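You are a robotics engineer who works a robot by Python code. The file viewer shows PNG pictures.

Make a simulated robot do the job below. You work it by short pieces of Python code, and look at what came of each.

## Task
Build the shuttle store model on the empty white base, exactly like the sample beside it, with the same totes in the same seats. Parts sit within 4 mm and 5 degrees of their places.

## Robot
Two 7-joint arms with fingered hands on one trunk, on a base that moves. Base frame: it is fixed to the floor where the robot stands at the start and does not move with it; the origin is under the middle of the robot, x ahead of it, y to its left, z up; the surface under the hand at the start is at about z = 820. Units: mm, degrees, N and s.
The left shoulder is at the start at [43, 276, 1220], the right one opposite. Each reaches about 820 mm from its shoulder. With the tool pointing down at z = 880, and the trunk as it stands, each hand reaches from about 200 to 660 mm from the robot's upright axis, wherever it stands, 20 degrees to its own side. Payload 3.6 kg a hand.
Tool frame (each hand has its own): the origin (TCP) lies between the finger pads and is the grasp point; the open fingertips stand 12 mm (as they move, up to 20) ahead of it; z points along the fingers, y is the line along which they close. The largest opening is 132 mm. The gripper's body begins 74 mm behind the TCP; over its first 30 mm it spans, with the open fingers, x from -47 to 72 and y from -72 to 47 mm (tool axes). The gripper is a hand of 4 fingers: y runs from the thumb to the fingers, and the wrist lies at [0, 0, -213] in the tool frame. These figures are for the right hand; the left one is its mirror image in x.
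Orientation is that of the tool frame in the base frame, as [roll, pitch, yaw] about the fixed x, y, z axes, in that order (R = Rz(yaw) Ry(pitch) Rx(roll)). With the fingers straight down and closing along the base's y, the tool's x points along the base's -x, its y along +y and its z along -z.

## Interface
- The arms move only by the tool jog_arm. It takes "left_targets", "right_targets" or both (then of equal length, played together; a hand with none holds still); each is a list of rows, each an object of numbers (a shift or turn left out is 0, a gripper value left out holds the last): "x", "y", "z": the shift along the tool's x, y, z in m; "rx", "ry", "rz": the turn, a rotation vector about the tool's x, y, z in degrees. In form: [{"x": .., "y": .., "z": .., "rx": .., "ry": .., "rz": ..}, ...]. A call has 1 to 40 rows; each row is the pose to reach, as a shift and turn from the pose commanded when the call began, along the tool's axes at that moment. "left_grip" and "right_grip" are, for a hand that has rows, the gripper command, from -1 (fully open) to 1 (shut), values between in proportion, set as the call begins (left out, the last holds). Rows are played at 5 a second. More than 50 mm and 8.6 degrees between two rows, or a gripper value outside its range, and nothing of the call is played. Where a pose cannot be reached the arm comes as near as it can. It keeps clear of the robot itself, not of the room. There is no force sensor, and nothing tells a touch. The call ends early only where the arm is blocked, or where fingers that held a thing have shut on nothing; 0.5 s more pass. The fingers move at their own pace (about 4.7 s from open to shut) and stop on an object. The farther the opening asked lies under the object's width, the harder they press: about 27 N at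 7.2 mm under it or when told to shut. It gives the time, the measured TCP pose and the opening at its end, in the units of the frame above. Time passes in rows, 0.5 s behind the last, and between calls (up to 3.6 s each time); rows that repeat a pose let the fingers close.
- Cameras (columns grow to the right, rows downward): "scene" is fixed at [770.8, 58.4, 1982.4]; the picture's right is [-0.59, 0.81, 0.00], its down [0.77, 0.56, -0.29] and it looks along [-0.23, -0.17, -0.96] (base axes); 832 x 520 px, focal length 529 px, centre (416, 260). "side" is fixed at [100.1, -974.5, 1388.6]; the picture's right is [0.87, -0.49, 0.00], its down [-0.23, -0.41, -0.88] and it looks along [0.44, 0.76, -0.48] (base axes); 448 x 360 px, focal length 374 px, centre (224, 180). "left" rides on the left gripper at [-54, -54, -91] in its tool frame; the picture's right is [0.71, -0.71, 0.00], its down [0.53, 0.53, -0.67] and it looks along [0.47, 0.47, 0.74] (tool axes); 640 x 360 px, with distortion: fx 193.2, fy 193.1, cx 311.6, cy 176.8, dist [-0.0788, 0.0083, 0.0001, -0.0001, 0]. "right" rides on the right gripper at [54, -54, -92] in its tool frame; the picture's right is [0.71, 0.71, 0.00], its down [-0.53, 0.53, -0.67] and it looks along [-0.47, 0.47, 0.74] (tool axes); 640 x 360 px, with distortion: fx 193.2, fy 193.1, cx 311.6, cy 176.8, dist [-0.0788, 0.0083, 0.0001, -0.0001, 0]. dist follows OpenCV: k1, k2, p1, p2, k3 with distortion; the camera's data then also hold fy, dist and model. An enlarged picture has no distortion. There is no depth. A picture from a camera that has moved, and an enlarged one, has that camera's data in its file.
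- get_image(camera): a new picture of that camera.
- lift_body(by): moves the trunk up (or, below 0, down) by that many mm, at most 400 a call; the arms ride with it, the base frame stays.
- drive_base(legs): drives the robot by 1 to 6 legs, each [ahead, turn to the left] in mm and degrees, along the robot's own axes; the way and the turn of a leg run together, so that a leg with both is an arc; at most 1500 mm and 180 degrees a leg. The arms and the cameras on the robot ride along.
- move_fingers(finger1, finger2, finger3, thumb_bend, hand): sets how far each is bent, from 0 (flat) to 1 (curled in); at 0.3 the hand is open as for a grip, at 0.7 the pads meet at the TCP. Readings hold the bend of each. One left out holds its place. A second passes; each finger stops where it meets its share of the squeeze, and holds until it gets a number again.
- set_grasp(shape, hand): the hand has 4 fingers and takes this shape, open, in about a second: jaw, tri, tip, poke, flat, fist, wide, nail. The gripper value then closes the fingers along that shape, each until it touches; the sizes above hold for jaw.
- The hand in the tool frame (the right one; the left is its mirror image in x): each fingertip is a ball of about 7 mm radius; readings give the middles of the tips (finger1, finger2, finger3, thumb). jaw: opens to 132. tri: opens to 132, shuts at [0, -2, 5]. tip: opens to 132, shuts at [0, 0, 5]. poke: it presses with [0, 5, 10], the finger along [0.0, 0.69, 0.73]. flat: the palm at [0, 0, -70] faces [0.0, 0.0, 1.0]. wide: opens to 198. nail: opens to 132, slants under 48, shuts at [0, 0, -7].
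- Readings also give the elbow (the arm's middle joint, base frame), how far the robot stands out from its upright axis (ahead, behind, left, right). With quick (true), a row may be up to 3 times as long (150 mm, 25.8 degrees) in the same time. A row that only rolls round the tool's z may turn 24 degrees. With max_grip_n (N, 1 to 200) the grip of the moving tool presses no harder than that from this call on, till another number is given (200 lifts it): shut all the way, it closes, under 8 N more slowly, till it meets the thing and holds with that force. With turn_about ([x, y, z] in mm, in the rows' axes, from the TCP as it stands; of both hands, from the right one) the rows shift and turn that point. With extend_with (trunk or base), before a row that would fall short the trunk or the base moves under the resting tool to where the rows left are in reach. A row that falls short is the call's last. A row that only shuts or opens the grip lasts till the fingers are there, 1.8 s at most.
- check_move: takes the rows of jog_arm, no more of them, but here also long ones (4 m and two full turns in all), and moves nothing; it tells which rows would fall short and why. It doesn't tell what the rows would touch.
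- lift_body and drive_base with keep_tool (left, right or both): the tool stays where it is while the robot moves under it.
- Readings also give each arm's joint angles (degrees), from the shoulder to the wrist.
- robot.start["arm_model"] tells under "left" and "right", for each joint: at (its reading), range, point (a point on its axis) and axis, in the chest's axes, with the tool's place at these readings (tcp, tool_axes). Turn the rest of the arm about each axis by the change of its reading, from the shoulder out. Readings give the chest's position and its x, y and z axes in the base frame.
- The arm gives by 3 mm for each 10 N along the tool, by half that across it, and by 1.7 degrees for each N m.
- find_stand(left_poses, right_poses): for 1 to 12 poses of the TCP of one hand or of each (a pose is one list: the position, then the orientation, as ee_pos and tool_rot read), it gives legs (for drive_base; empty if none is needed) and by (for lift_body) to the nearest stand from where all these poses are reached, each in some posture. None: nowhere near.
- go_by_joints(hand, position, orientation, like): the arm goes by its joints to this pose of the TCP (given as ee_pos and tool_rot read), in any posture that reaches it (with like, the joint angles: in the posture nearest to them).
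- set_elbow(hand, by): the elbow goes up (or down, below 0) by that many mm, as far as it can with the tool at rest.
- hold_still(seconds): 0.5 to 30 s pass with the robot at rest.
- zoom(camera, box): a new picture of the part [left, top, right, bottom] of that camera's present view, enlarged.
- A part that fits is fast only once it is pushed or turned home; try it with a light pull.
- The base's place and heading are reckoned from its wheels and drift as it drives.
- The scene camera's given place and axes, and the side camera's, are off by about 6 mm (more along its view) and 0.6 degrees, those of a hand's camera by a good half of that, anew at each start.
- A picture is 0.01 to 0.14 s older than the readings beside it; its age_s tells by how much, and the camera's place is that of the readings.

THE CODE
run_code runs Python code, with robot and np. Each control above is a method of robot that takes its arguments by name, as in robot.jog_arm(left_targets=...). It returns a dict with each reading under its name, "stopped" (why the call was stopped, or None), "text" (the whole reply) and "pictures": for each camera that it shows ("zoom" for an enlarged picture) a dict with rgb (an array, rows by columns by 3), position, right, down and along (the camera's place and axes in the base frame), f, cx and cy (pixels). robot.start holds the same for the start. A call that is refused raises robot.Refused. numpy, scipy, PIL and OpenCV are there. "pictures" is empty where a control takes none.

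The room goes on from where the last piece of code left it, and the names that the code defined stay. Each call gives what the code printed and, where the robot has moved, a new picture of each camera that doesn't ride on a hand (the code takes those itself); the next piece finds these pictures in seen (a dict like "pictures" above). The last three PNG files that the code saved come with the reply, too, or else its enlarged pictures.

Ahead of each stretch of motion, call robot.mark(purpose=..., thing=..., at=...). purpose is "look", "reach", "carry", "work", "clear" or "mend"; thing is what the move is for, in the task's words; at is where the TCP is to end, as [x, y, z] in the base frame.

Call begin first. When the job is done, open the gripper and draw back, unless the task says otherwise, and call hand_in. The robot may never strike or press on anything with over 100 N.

Request:
begin()

```text
The code runs in /workdir/runs/start0.
clock: 0.0
left_ee_pos: [408.5, 97.7, 1189.3]
left_tool_rot: [-180.0, 0.0, 180.0]
left_finger_gap: 131.9
left_shape: jaw
left_bend: [0.3, 0.3, 0.3, 0.3]
left_fingertips: [[-72.4, -0.1, 5.0], [0.4, 73.2, 5.1], [73.1, 0.2, 5.1], [0.0, -72.9, 5.1]]
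left_joint angles: [100.1, 42.4, -58.5, 96.4, -72.0, 106.8, -10.3]
left_elbow: [327.3, 362.4, 1312.7]
right_ee_pos: [516.8, -264.9, 1114.4]
right_tool_rot: [-179.9, 0.0, -180.0]
right_finger_gap: 131.7
right_shape: jaw
right_bend: [0.3, 0.3, 0.3, 0.3]
right_fingertips: [[71.6, -0.5, 4.5], [0.3, 71.8, 4.5], [-72.0, -0.1, 5.4], [0.1, -73.2, 5.2]]
right_joint angles: [80.7, 53.4, -51.4, 83.8, -89.9, 108.9, 137.1]
right_elbow: [305.7, -443.1, 1237.8]
trunk travel left (down, up): [-474.0, 202.0]
robot x, y, heading: [0.9, 0.3, -0.0]
stands out: [596.0, 250.0, 427.0, 518.0]
chest position: [4.3, -1.6, 1196.9]
chest axes: [[0.9999, 0.0, -0.016], [0.0, 1.0, 0.0], [0.016, 0.0, 0.9999]]
at 0 s; pictures: scene, side
```

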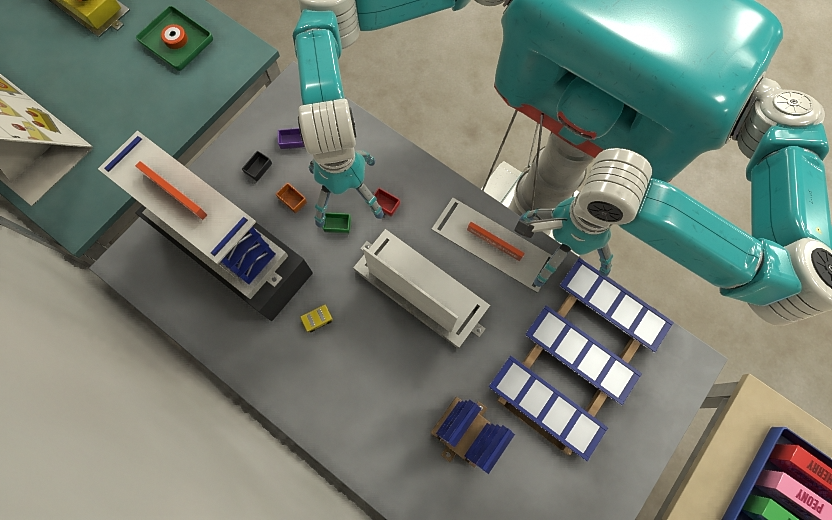

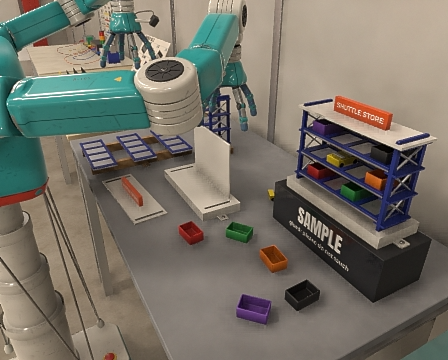

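```python
from PIL import Image
import json
print(robot.start.keys())
print({k:v for k,v in robot.start.items() if k not in ('pictures','text')})
for c,p in robot.start['pictures'].items():
    print(c,{k:v for k,v in p.items() if k!='rgb'})
Z={}
def zm(cam,box,name):
    r=robot.zoom(camera=cam,box=box)
    p=r['pictures']['zoom']; Z[name]=p
    Image.fromarray(p['rgb']).save(name+'.png')
    print(name,p['rgb'].shape,{k:v for k,v in p.items() if k!='rgb'})
    return p
zm('side',[260,80,448,260],'s1')
zm('side',[60,80,260,260],'s2')
zm('scene',[80,110,330,330],'s3')
```

```text
dict_keys(['stopped', 'text', 'clock', 'left_ee_pos', 'left_tool_rot', 'left_finger_gap', 'left_shape', 'left_bend', 'left_fingertips', 'left_joint angles', 'left_elbow', 'right_ee_pos', 'right_tool_rot', 'right_finger_gap', 'right_shape', 'right_bend', 'right_fingertips', 'right_joint angles', 'right_elbow', 'trunk travel left (down, up)', 'robot x, y, heading', 'stands out', 'chest position', 'chest axes', 'pictures', 'arm_model'])
{'stopped': None, 'clock': 0.0, 'left_ee_pos': [408.5, 97.7, 1189.3], 'left_tool_rot': [-180.0, 0.0, 180.0], 'left_finger_gap': 131.9, 'left_shape': 'jaw', 'left_bend': [0.3, 0.3, 0.3, 0.3], 'left_fingertips': [[-72.4, -0.1, 5.0], [0.4, 73.2, 5.1], [73.1, 0.2, 5.1], [0.0, -72.9, 5.1]], 'left_joint angles': [100.1, 42.4, -58.5, 96.4, -72.0, 106.8, -10.3], 'left_elbow': [327.3, 362.4, 1312.7], 'right_ee_pos': [516.8, -264.9, 1114.4], 'right_tool_rot': [-179.9, 0.0, -180.0], 'right_finger_gap': 131.7, 'right_shape': 'jaw', 'right_bend': [0.3, 0.3, 0.3, 0.3], 'right_fingertips': [[71.6, -0.5, 4.5], [0.3, 71.8, 4.5], [-72.0, -0.1, 5.4], [0.1, -73.2, 5.2]], 'right_joint angles': [80.7, 53.4, -51.4, 83.8, -89.9, 108.9, 137.1], 'right_elbow': [305.7, -443.1, 1237.8], 'trunk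 travel left (down, up)': [-474.0, 202.0], 'robot x, y, heading': [0.9, 0.3, -0.0], 'stands out': [596.0, 250.0, 427.0, 518.0], 'chest position': [4.3, -1.6, 1196.9], 'chest axes': [[0.9999, 0.0, -0.016], [0.0, 1.0, 0.0], [0.016, 0.0, 0.9999]], 'arm_model': {'left': {'at': [100.06, 42.44, -58.51, 96.4, -71.96, 106.8, -10.28], 'range': [[-66.0, 170.0], [-23.0, 147.0], [-147.0, 147.0], [2.0, 144.0], [-164.0, 164.0], [-115.0, 115.0], [-172.0, 172.0]], 'point': [[18.8, 214.6, 1.5], [38.5, 275.7, 24.1], [121.9, 309.4, 50.1], [324.1, 361.8, 120.3], [366.0, 282.5, 156.2], [398.5, 98.0, 213.3], [399.4, 98.0, 158.3]], 'axis': [[0.0003, -0.9553, -0.2955], [-0.1757, -0.291, 0.9405], [-0.8902, -0.3609, -0.278], [0.3694, -0.2148, -0.9041], [-0.1657, 0.9421, -0.2915], [0.9838, 0.1784, 0.017], [-0.0172, -0.0004, 0.9999]], 'slides': [False, False, False, False, False, False, False], 'tcp': [402.1, 98.1, 0.5], 'tool_axes': [[-0.9999, 0.0001, -0.0172], [0.0001, 1.0, 0.0004], [0.0172, 0.0004, -0.9999]]}, 'right': {'at': [80.67, 53.35, -51.36, 83.77, -89.87, 108.95, 137.08], 'range': [[-66.0, 170.0], [-23.0, 147.0], [-147.0, 147.0], [2.0, 144.0], [-164.0, 164.0], [-115.0, 115.0], [-172.0, 172.0]], 'point': [[18.8, -214.6, 1.5], [38.6, -277.6, 17.6], [113.2, -334.0, 22.3], [303.3, -443.3, 42.9], [383.5, -399.4, 74.2], [508.7, -263.7, 139.8], [509.5, -263.7, 84.8]], 'axis': [[-0.0003, -0.9553, 0.2955], [-0.1611, -0.2916, -0.9429], [0.7966, -0.6024, 0.0502], [-0.2379, -0.2361, 0.9422], [0.6389, 0.6926, 0.3349], [-0.7322, 0.681, -0.0118], [0.016, -0.0001, -0.9999]], 'slides': [False, False, False, False, False, False, False], 'tcp': [512.1, -263.8, -73.1], 'tool_axes': [[-0.9999, 0.0, -0.016], [0.0, 1.0, -0.0001], [0.016, -0.0001, -0.9999]]}}}
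scene {'position': array([ 770.8,   58.4, 1982.4]), 'right': array([-0.5889,  0.8082,  0.    ]), 'down': array([ 0.7742,  0.564 , -0.2872]), 'along': array([-0.2321, -0.1691, -0.9579]), 'f': 529.2, 'cx': 416.0, 'cy': 260.0, 'age_s': 0.052}
right {'position': array([ 463.4, -317.9, 1205.3]), 'right': array([-0.7078,  0.7064,  0.0019]), 'down': array([0.5268, 0.526 , 0.6676]), 'along': array([ 0.4706,  0.4735, -0.7445]), 'f': 193.2, 'cx': 311.6, 'cy': 176.8, 'fy': 193.1, 'dist': array([-0.0788,  0.0083,  0.0001, -0.0001,  0.    ]), 'model': 'radial', 'age_s': 0.047}
left {'position': array([ 460.6,   43.9, 1280.4]), 'right': array([-0.7073, -0.7069, -0.0008]), 'down': array([-0.5266,  0.5261,  0.6678]), 'along': array([-0.4717,  0.4727, -0.7443]), 'f': 193.2, 'cx': 311.6, 'cy': 176.8, 'fy': 193.1, 'dist': array([-0.0788,  0.0083,  0.0001, -0.0001,  0.    ]), 'model': 'radial', 'age_s': 0.029}
side {'position': array([ 100.1, -974.5, 1388.6]), 'right': array([ 0.869 , -0.4947,  0.    ]), 'down': array([-0.235 , -0.4129, -0.8799]), 'along': array([ 0.4353,  0.7647, -0.4751]), 'f': 374.4, 'cx': 224.0, 'cy': 180.0, 'age_s': 0.11}
s1 (360, 448, 3) {'position': array([ 100.1, -974.5, 1388.6]), 'right': array([ 0.869 , -0.4947,  0.    ]), 'down': array([-0.235 , -0.4129, -0.8799]), 'along': array([ 0.4353,  0.7647, -0.4751]), 'f': 748.7, 'cx': 0.0, 'cy': 200.0, 'age_s': 0.11}
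s2 (360, 448, 3) {'position': array([ 100.1, -974.5, 1388.6]), 'right': array([ 0.869 , -0.4947,  0.    ]), 'down': array([-0.235 , -0.4129, -0.8799]), 'along': array([ 0.4353,  0.7647, -0.4751]), 'f': 748.7, 'cx': 352.0, 'cy': 200.0, 'age_s': 0.11}
s3 (520, 832, 3) {'position': array([ 770.8,   58.4, 1982.4]), 'right': array([-0.5889,  0.8082,  0.    ]), 'down': array([ 0.7742,  0.564 , -0.2872]), 'along': array([-0.2321, -0.1691, -0.9579]), 'f': 1250.8, 'cx': 914.7, 'cy': 354.5, 'age_s': 0.052}
at 0 s; pictures: s1.png, s2.png, s3.png
```

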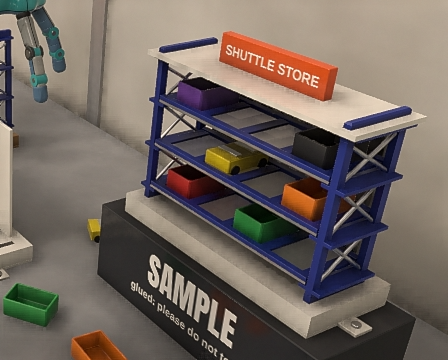

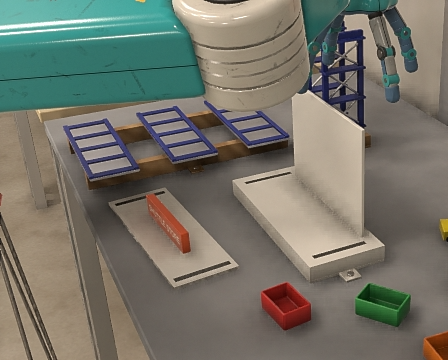

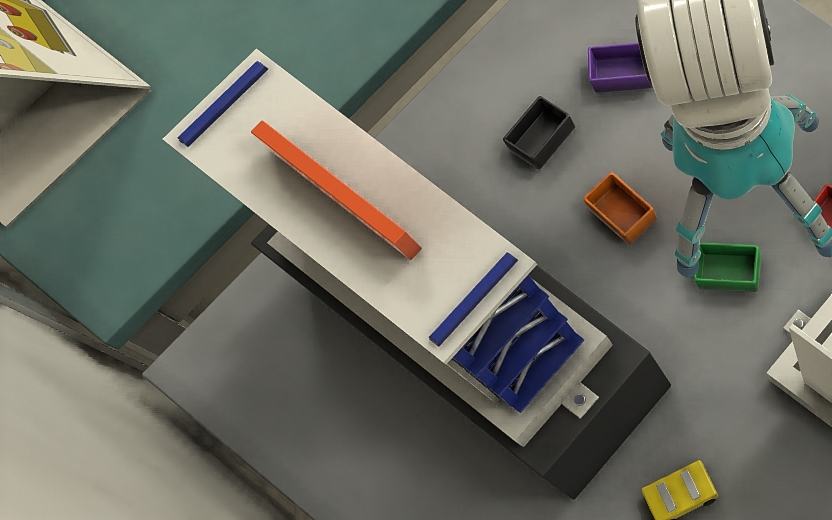

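```python
zm('scene',[340,210,510,360],'s4')
zm('scene',[410,380,540,490],'s5')
zm('scene',[470,250,690,470],'s6')
```

```text
s4 (520, 832, 3) {'position': array([ 770.8,   58.4, 1982.4]), 'right': array([-0.5889,  0.8082,  0.    ]), 'down': array([ 0.7742,  0.564 , -0.2872]), 'along': array([-0.2321, -0.1691, -0.9579]), 'f': 1834.6, 'cx': 384.8, 'cy': 173.3, 'age_s': 0.052}
s5 (520, 832, 3) {'position': array([ 770.8,   58.4, 1982.4]), 'right': array([-0.5889,  0.8082,  0.    ]), 'down': array([ 0.7742,  0.564 , -0.2872]), 'along': array([-0.2321, -0.1691, -0.9579]), 'f': 2501.7, 'cx': 137.1, 'cy': -567.3, 'age_s': 0.052}
s6 (520, 832, 3) {'position': array([ 770.8,   58.4, 1982.4]), 'right': array([-0.5889,  0.8082,  0.    ]), 'down': array([ 0.7742,  0.564 , -0.2872]), 'along': array([-0.2321, -0.1691, -0.9579]), 'f': 1250.8, 'cx': 28.4, 'cy': 23.6, 'age_s': 0.052}
at 0 s; pictures: s4.png, s5.png, s6.png
```

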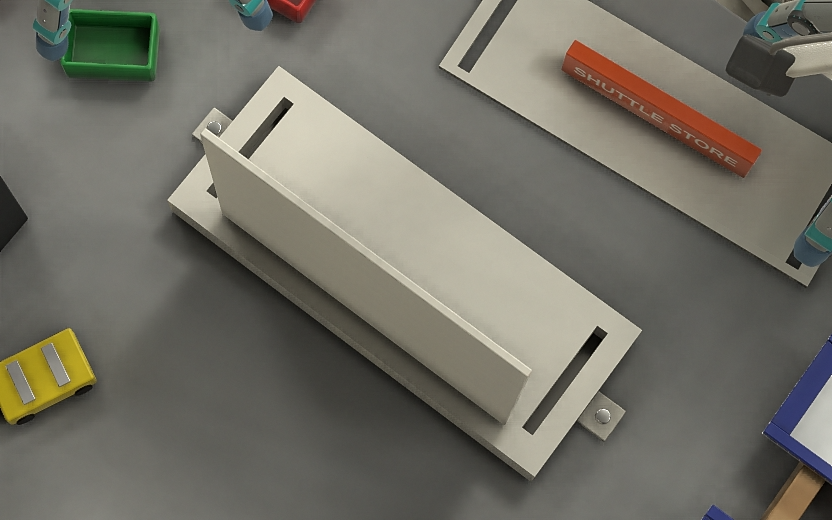

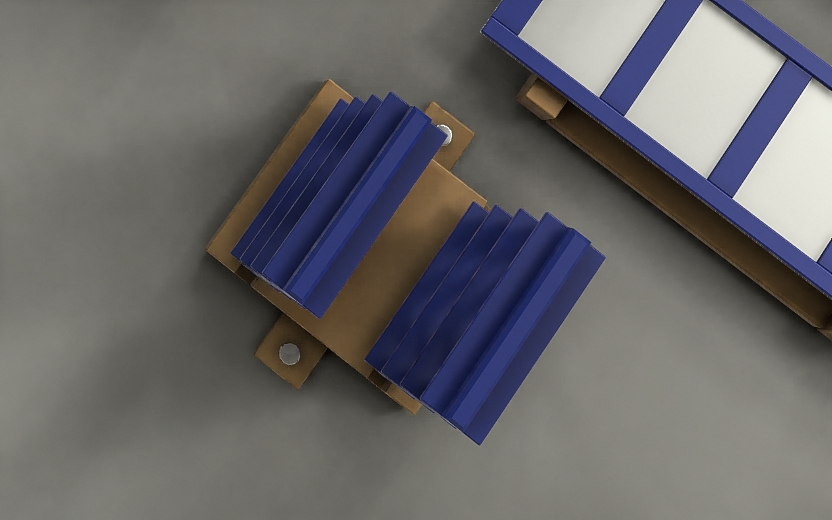

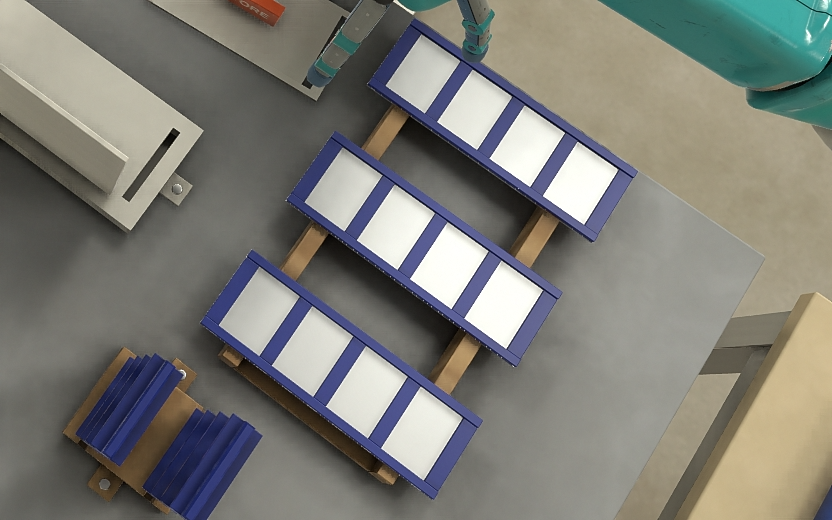

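```python
def gi(cam,name,s=2):
    r=robot.get_image(camera=cam)
    p=r['pictures'][cam]; Z[name]=p
    im=Image.fromarray(p['rgb']); im=im.resize((im.width*s,im.height*s),Image.LANCZOS); im.save(name+'.png')
    return p
gi('left','l0');gi('right','r0')
zm('side',[195,80,255,160],'s7')
```

```text
s7 (360, 448, 3) {'position': array([ 100.1, -974.5, 1388.6]), 'right': array([ 0.869 , -0.4947,  0.    ]), 'down': array([-0.235 , -0.4129, -0.8799]), 'along': array([ 0.4353,  0.7647, -0.4751]), 'f': 1684.7, 'cx': 219.5, 'cy': 450.0, 'age_s': 0.11}
at 0 s; pictures: l0.png, r0.png, s7.png
```

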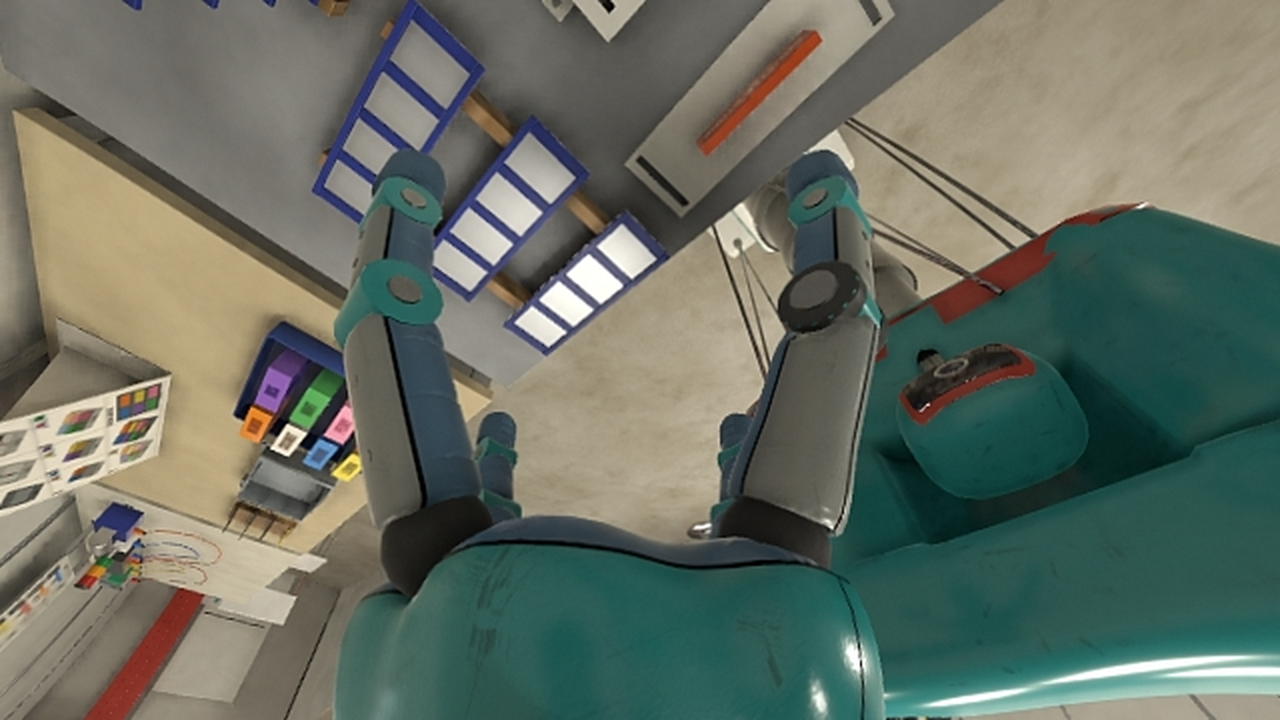

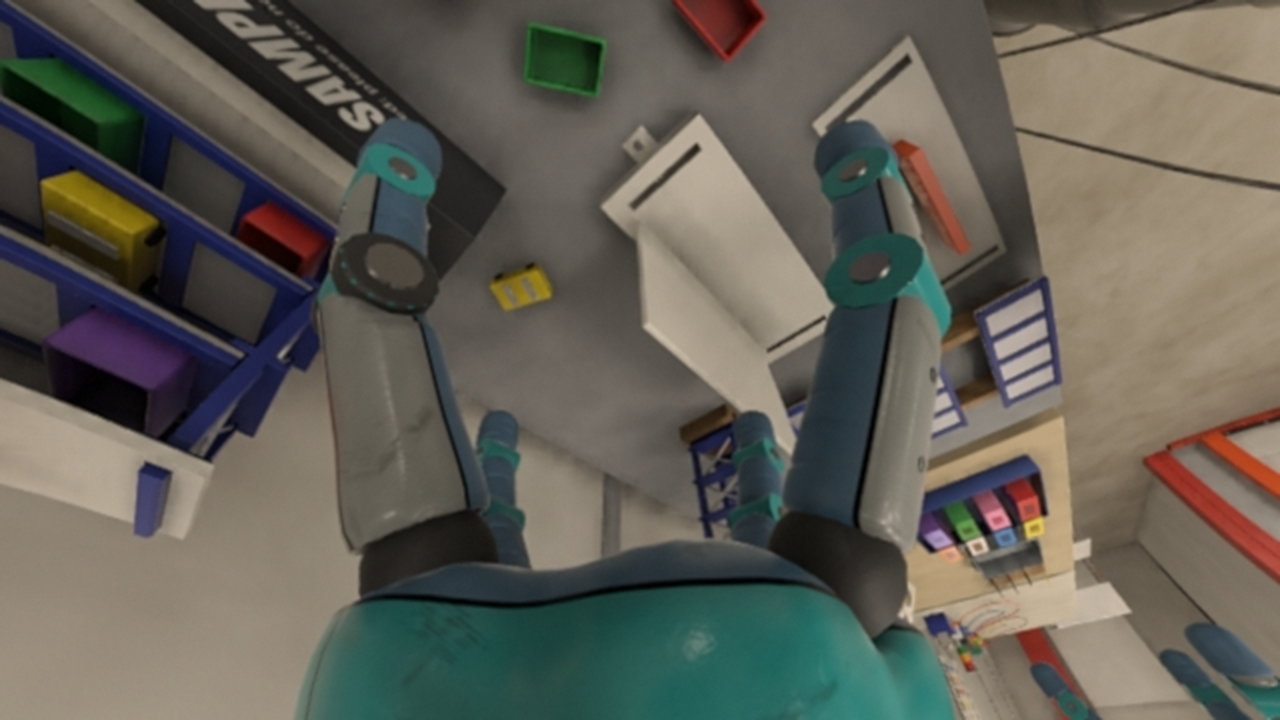

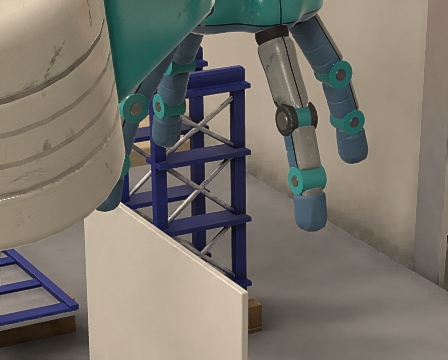

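```python
def zs(cam,box,name,s=2):
    r=robot.zoom(camera=cam,box=box)
    p=r['pictures']['zoom']; Z[name]=p
    im=Image.fromarray(p['rgb']); im=im.resize((int(im.width*s),int(im.height*s)),Image.LANCZOS); im.save(name+'.png')
    p['s']=s
    print(name,p['rgb'].shape,p['f'],p['cx'],p['cy'])
    return p
zs('side',[285,85,365,150],'a1')
zs('side',[285,140,365,205],'a2')
zs('side',[355,125,440,190],'a3')
```

```text
a1 (360, 448, 3) 2073.4 -335.4 526.2
a2 (360, 448, 3) 2073.4 -335.4 221.5
a3 (360, 448, 3) 1973.1 -690.4 298.6
at 0 s; pictures: a1.png, a2.png, a3.png
```

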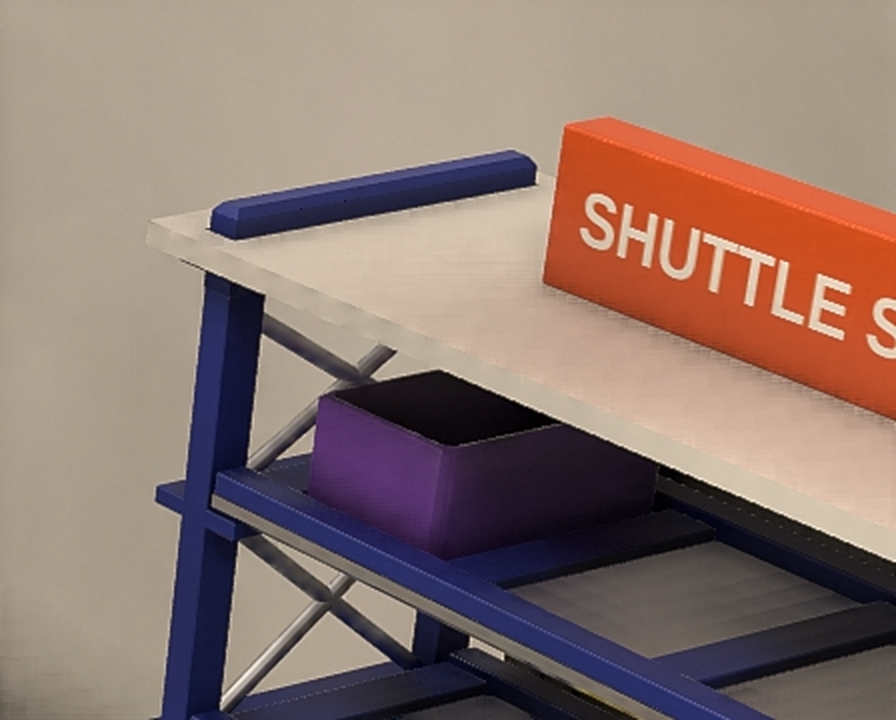

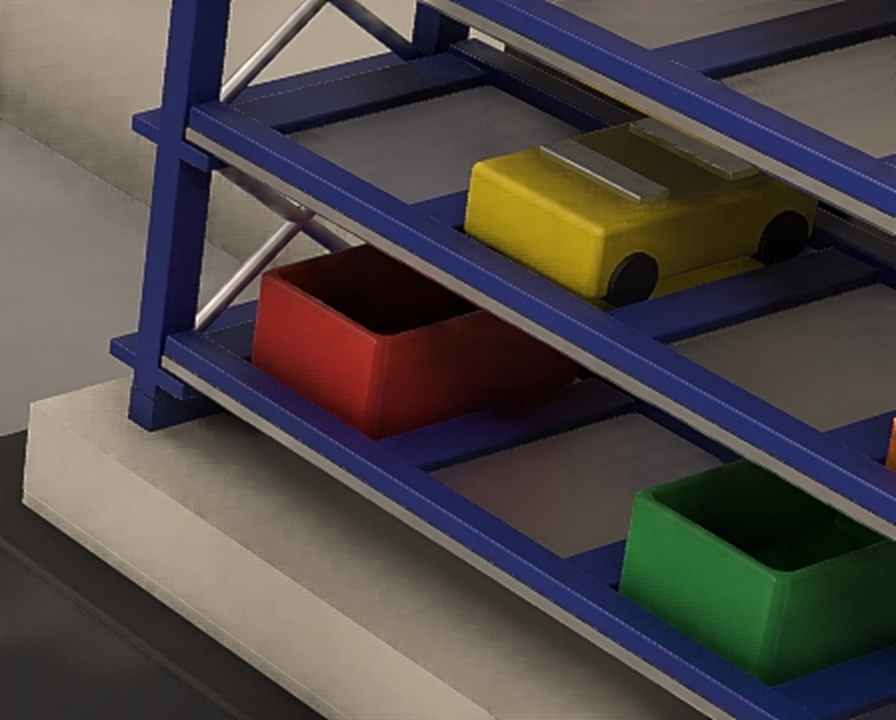

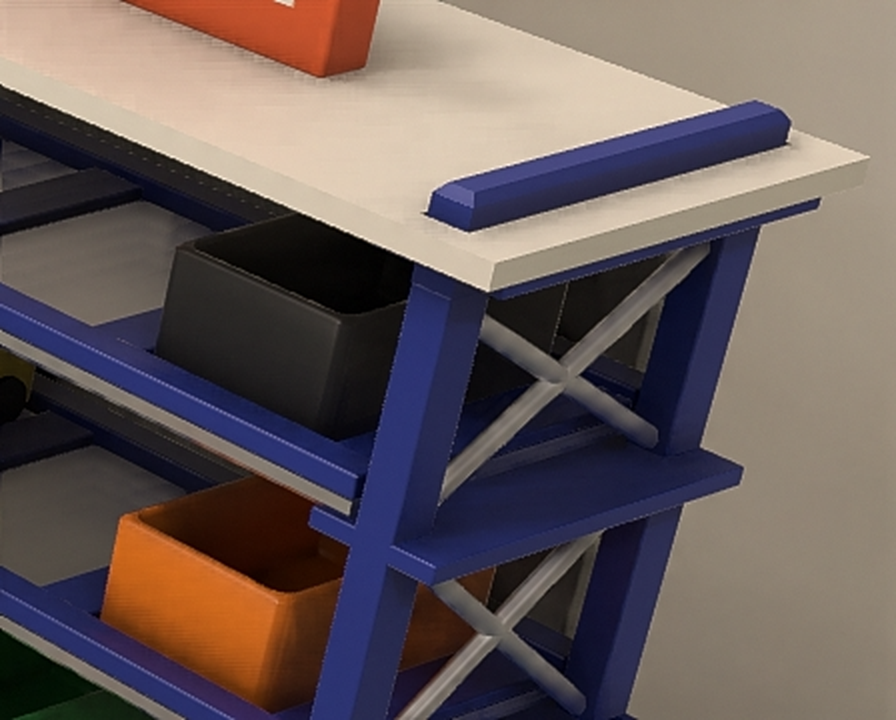

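```python
zs('side',[345,180,435,255],'a4')
zs('side',[155,120,255,225],'a5')
zs('scene',[200,205,310,310],'a6',1.5)
```

```text
a4 (360, 448, 3) 1797.0 -572.8 0.0
a5 (360, 448, 3) 1283.5 289.1 205.7
a6 (520, 832, 3) 2620.8 1213.3 272.4
at 0 s; pictures: a4.png, a5.png, a6.png
```

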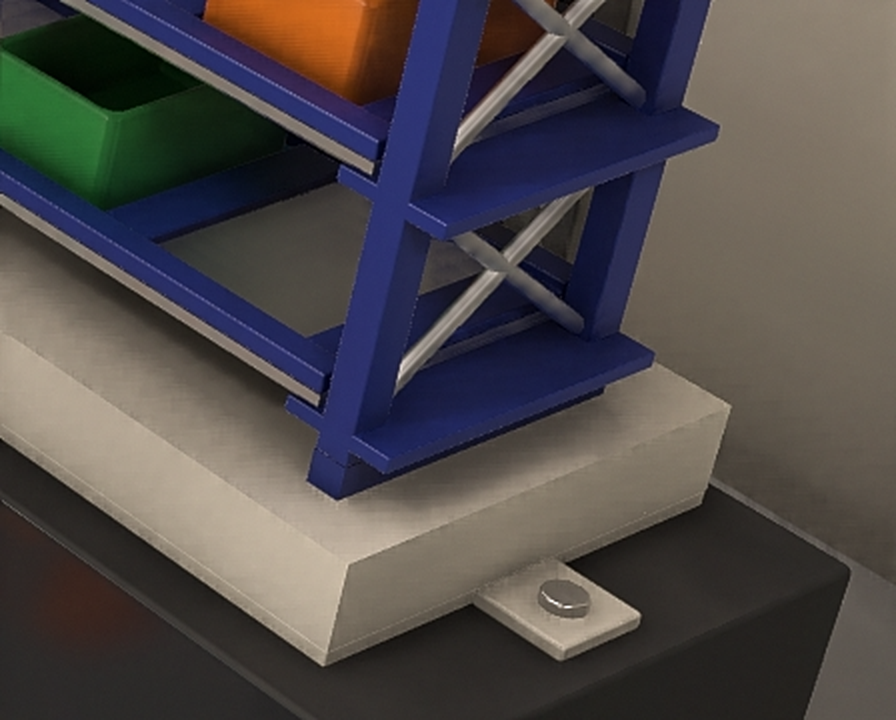

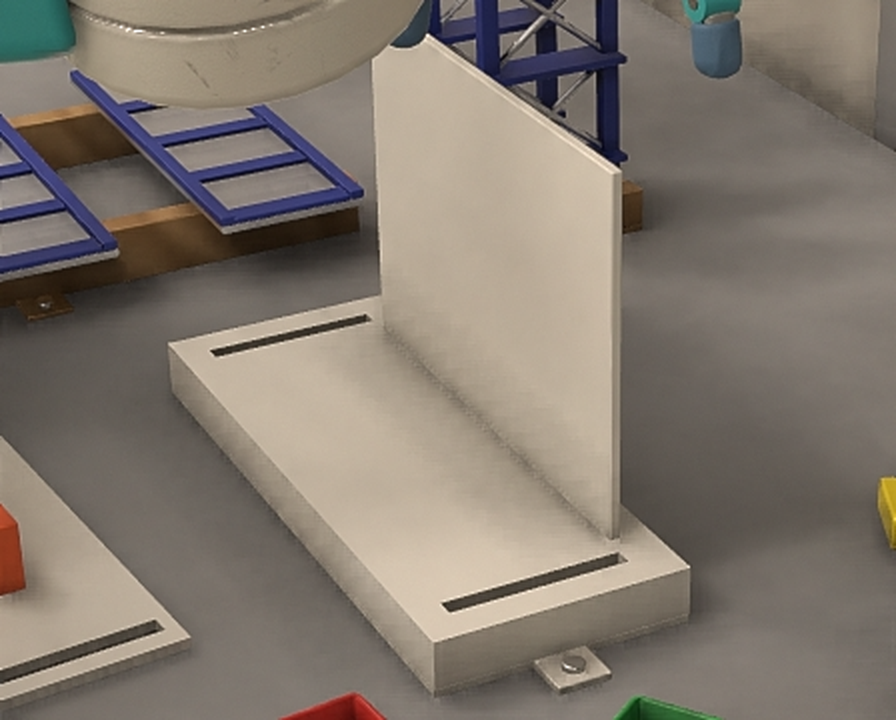

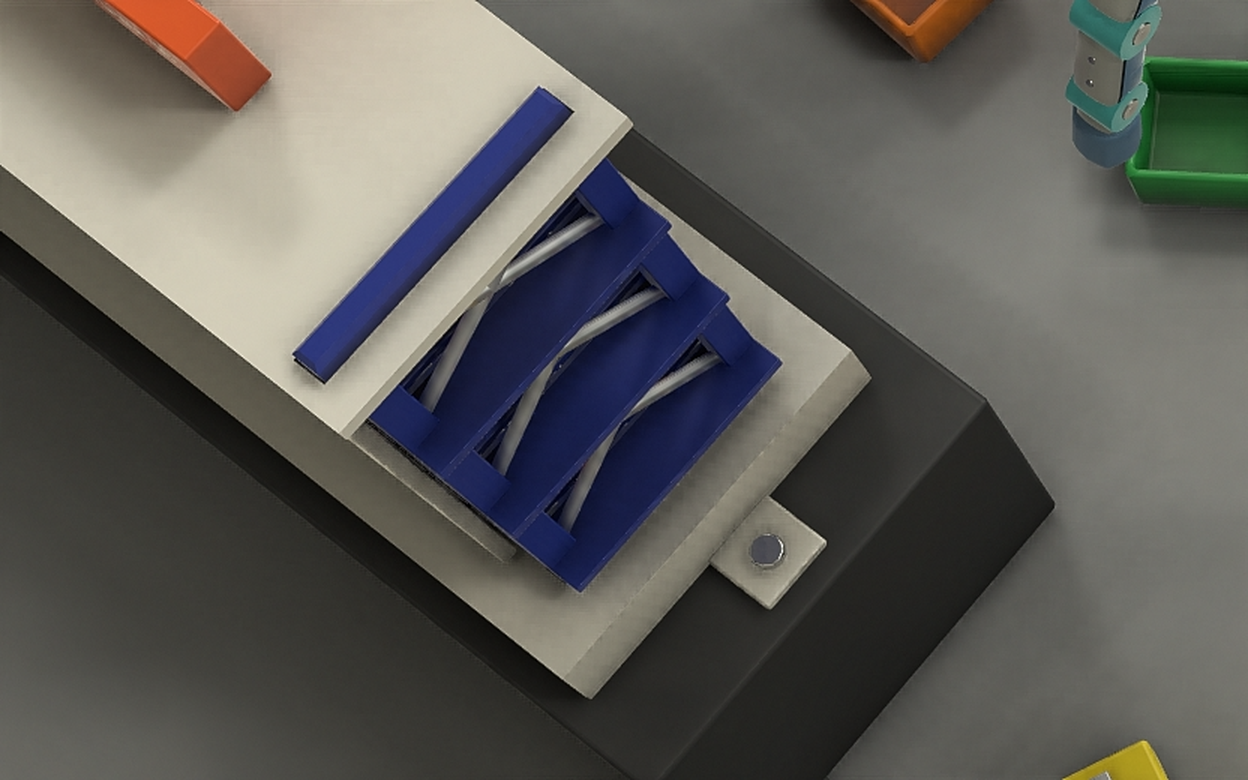

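```python
def ray(p,u,v):
    d=p['along']+p['right']*(u-p['cx'])/p['f']+p['down']*(v-p['cy'])/p['f']
    return np.array(p['position'],float),d/np.linalg.norm(d)
def R_(name,u,v):
    p=Z[name]; s=p.get('s',1); return ray(p,u/s,v/s)
def onz(name,u,v,z):
    o,d=R_(name,u,v); return o+d*(z-o[2])/d[2]
def tri(*obs):
    A=np.zeros((3,3));b=np.zeros(3);rs=[R_(*o) for o in obs]
    for o,d in rs:
        M=np.eye(3)-np.outer(d,d);A+=M;b+=M@o
    x=np.linalg.solve(A,b)
    return x.round(1),[round(float(np.linalg.norm(np.cross(x-o,d))),1) for o,d in rs]
np.set_printoptions(suppress=True,precision=2,linewidth=160)
print('base FR',tri(('s4',278,66),('a5',434,642)))
print('base FL',tri(('s4',642,330),('a5',168,344)))
print('base BR',tri(('s4',167,201),('a5',690,567)))
print('wall top R',tri(('s4',204,131),('a5',616,172)))
print('bolt',tri(('s4',214,127),('a5',573,661)))
print('sample roof FL',tri(('a6',628,118),('a1',148,222)))
print('sample roof FR',tri(('s3',257,49),('a3',495,263)))
print('sample roof BR',tri(('s3',163,138),('a3',870,156)))
print('sample base FL',tri(('a6',850,348),('a2',31,404)))
zs('scene',[235,115,415,245],'b1',1.5)
zs('scene',[425,190,565,300],'b2',1.5)
zs('side',[170,205,330,335],'b3',2)
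```

```text
base FR (array([ 467.5, -238.2,  843.8]), [10.3, 10.3])
base FL (array([473.5,  53.4, 840.9]), [9.1, 9.1])
base BR (array([ 583.2, -239.3,  843.3]), [11.2, 11.2])
wall top R (array([ 565.5, -205.3, 1006. ]), [9.7, 9.7])
bolt (array([ 521.9, -251. ,  824.9]), [10.7, 10.7])
sample roof FL (array([ 662.8, -345.4, 1137.4]), [10.7, 10.7])
sample roof FR (array([ 658.2, -624.1, 1139.9]), [11.9, 11.9])
sample roof BR (array([ 752.7, -625.7, 1140.9]), [12.2, 12.2])
sample base FL (array([ 655.4, -341.2,  954.1]), [11.3, 11.3])
b1 (520, 832, 3) 2116.8 780.0 580.0
b2 (520, 832, 3) 2501.7 42.5 330.9
b3 (360, 448, 3) 1036.7 152.0 -69.2
at 0 s; pictures: b1.png, b2.png, b3.png
```

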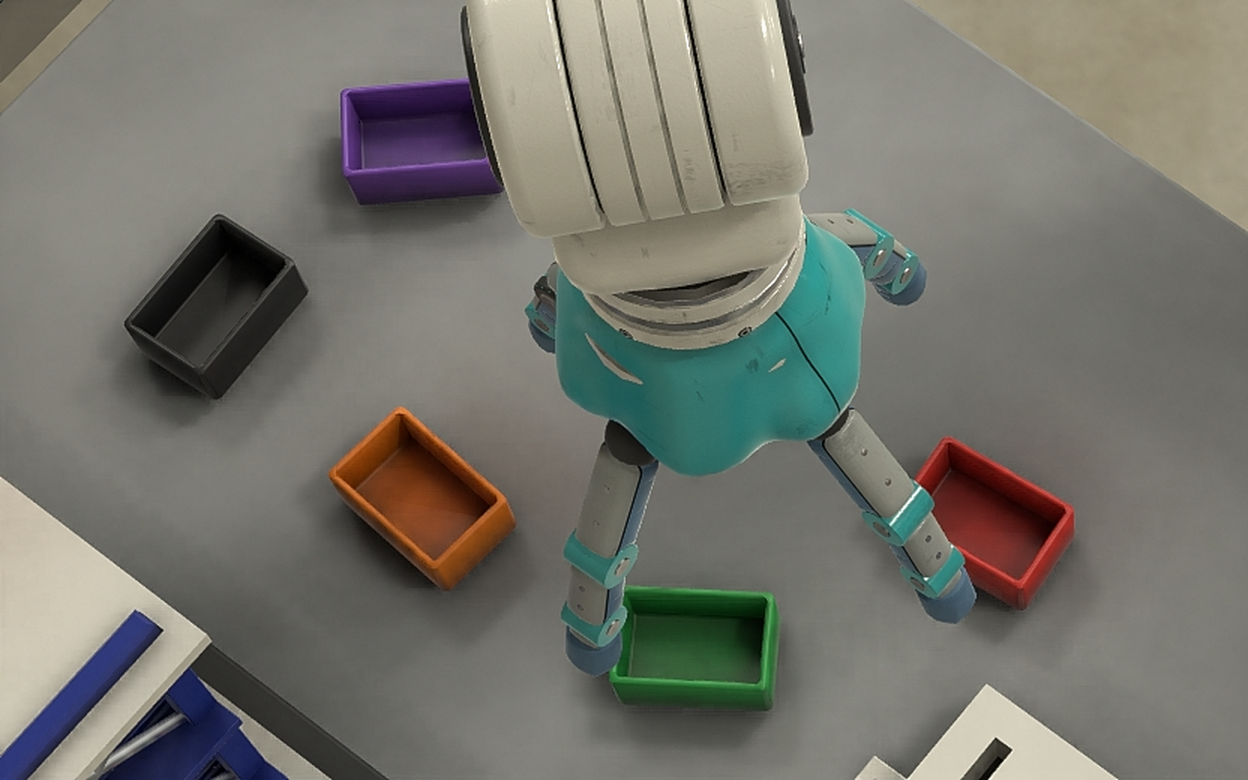

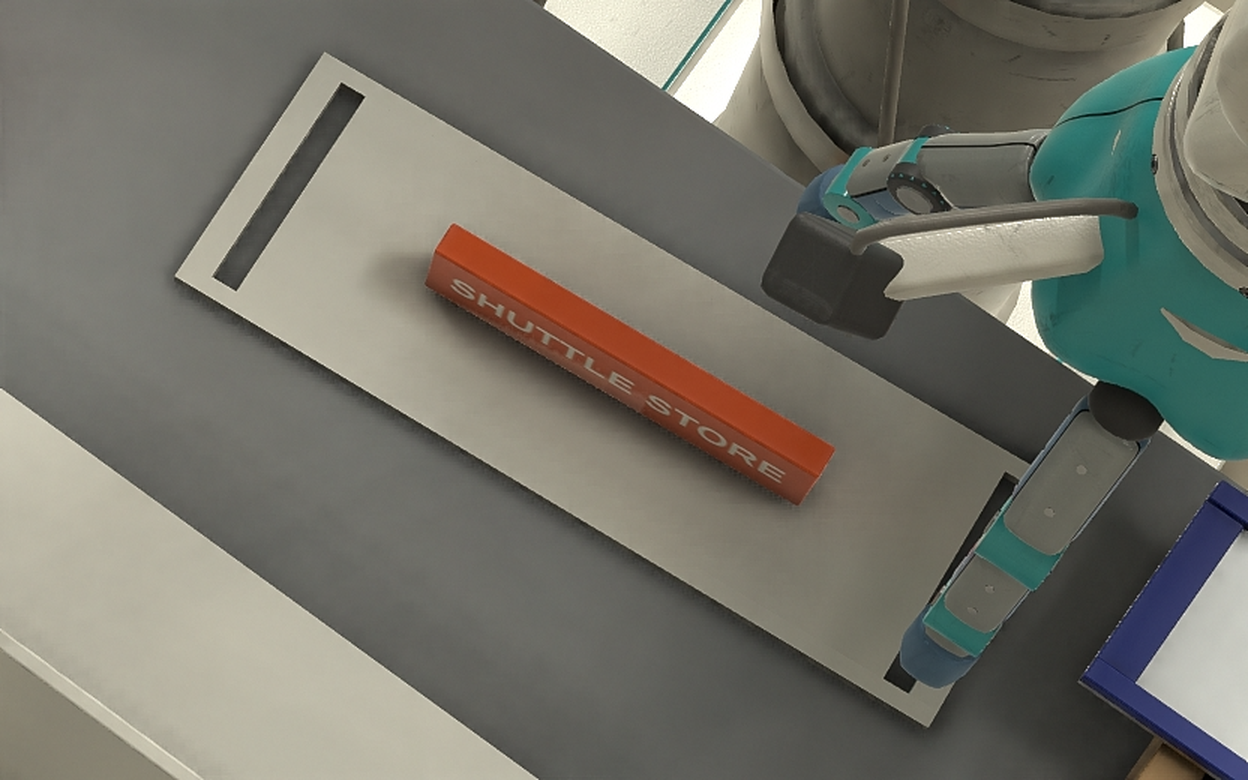

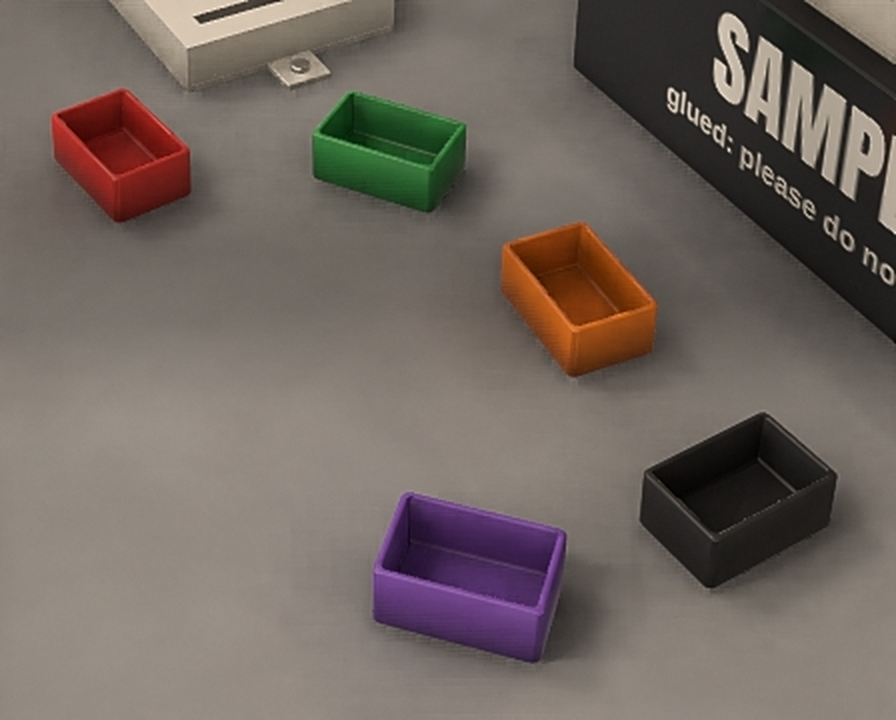

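```python
zs('right',[230,0,430,190],'r1',2)
zs('left',[250,0,470,125],'l1',2)
zs('left',[140,0,350,185],'l2',2)
print(Z['r1']['position'],Z['r1']['along'],Z['r0']['position'],Z['r0']['along'])
```

```text
r1 (358, 640, 3) 329.5 283.7 335.0
l1 (358, 640, 3) 463.8 183.2 484.1
l2 (358, 640, 3) 326.0 451.6 343.5
[ 463.4 -317.9 1205.3] [ 0.47  0.47 -0.74] [ 463.4 -317.9 1205.3] [ 0.47  0.47 -0.74]
at 0 s; pictures: r1.png, l1.png, l2.png
```

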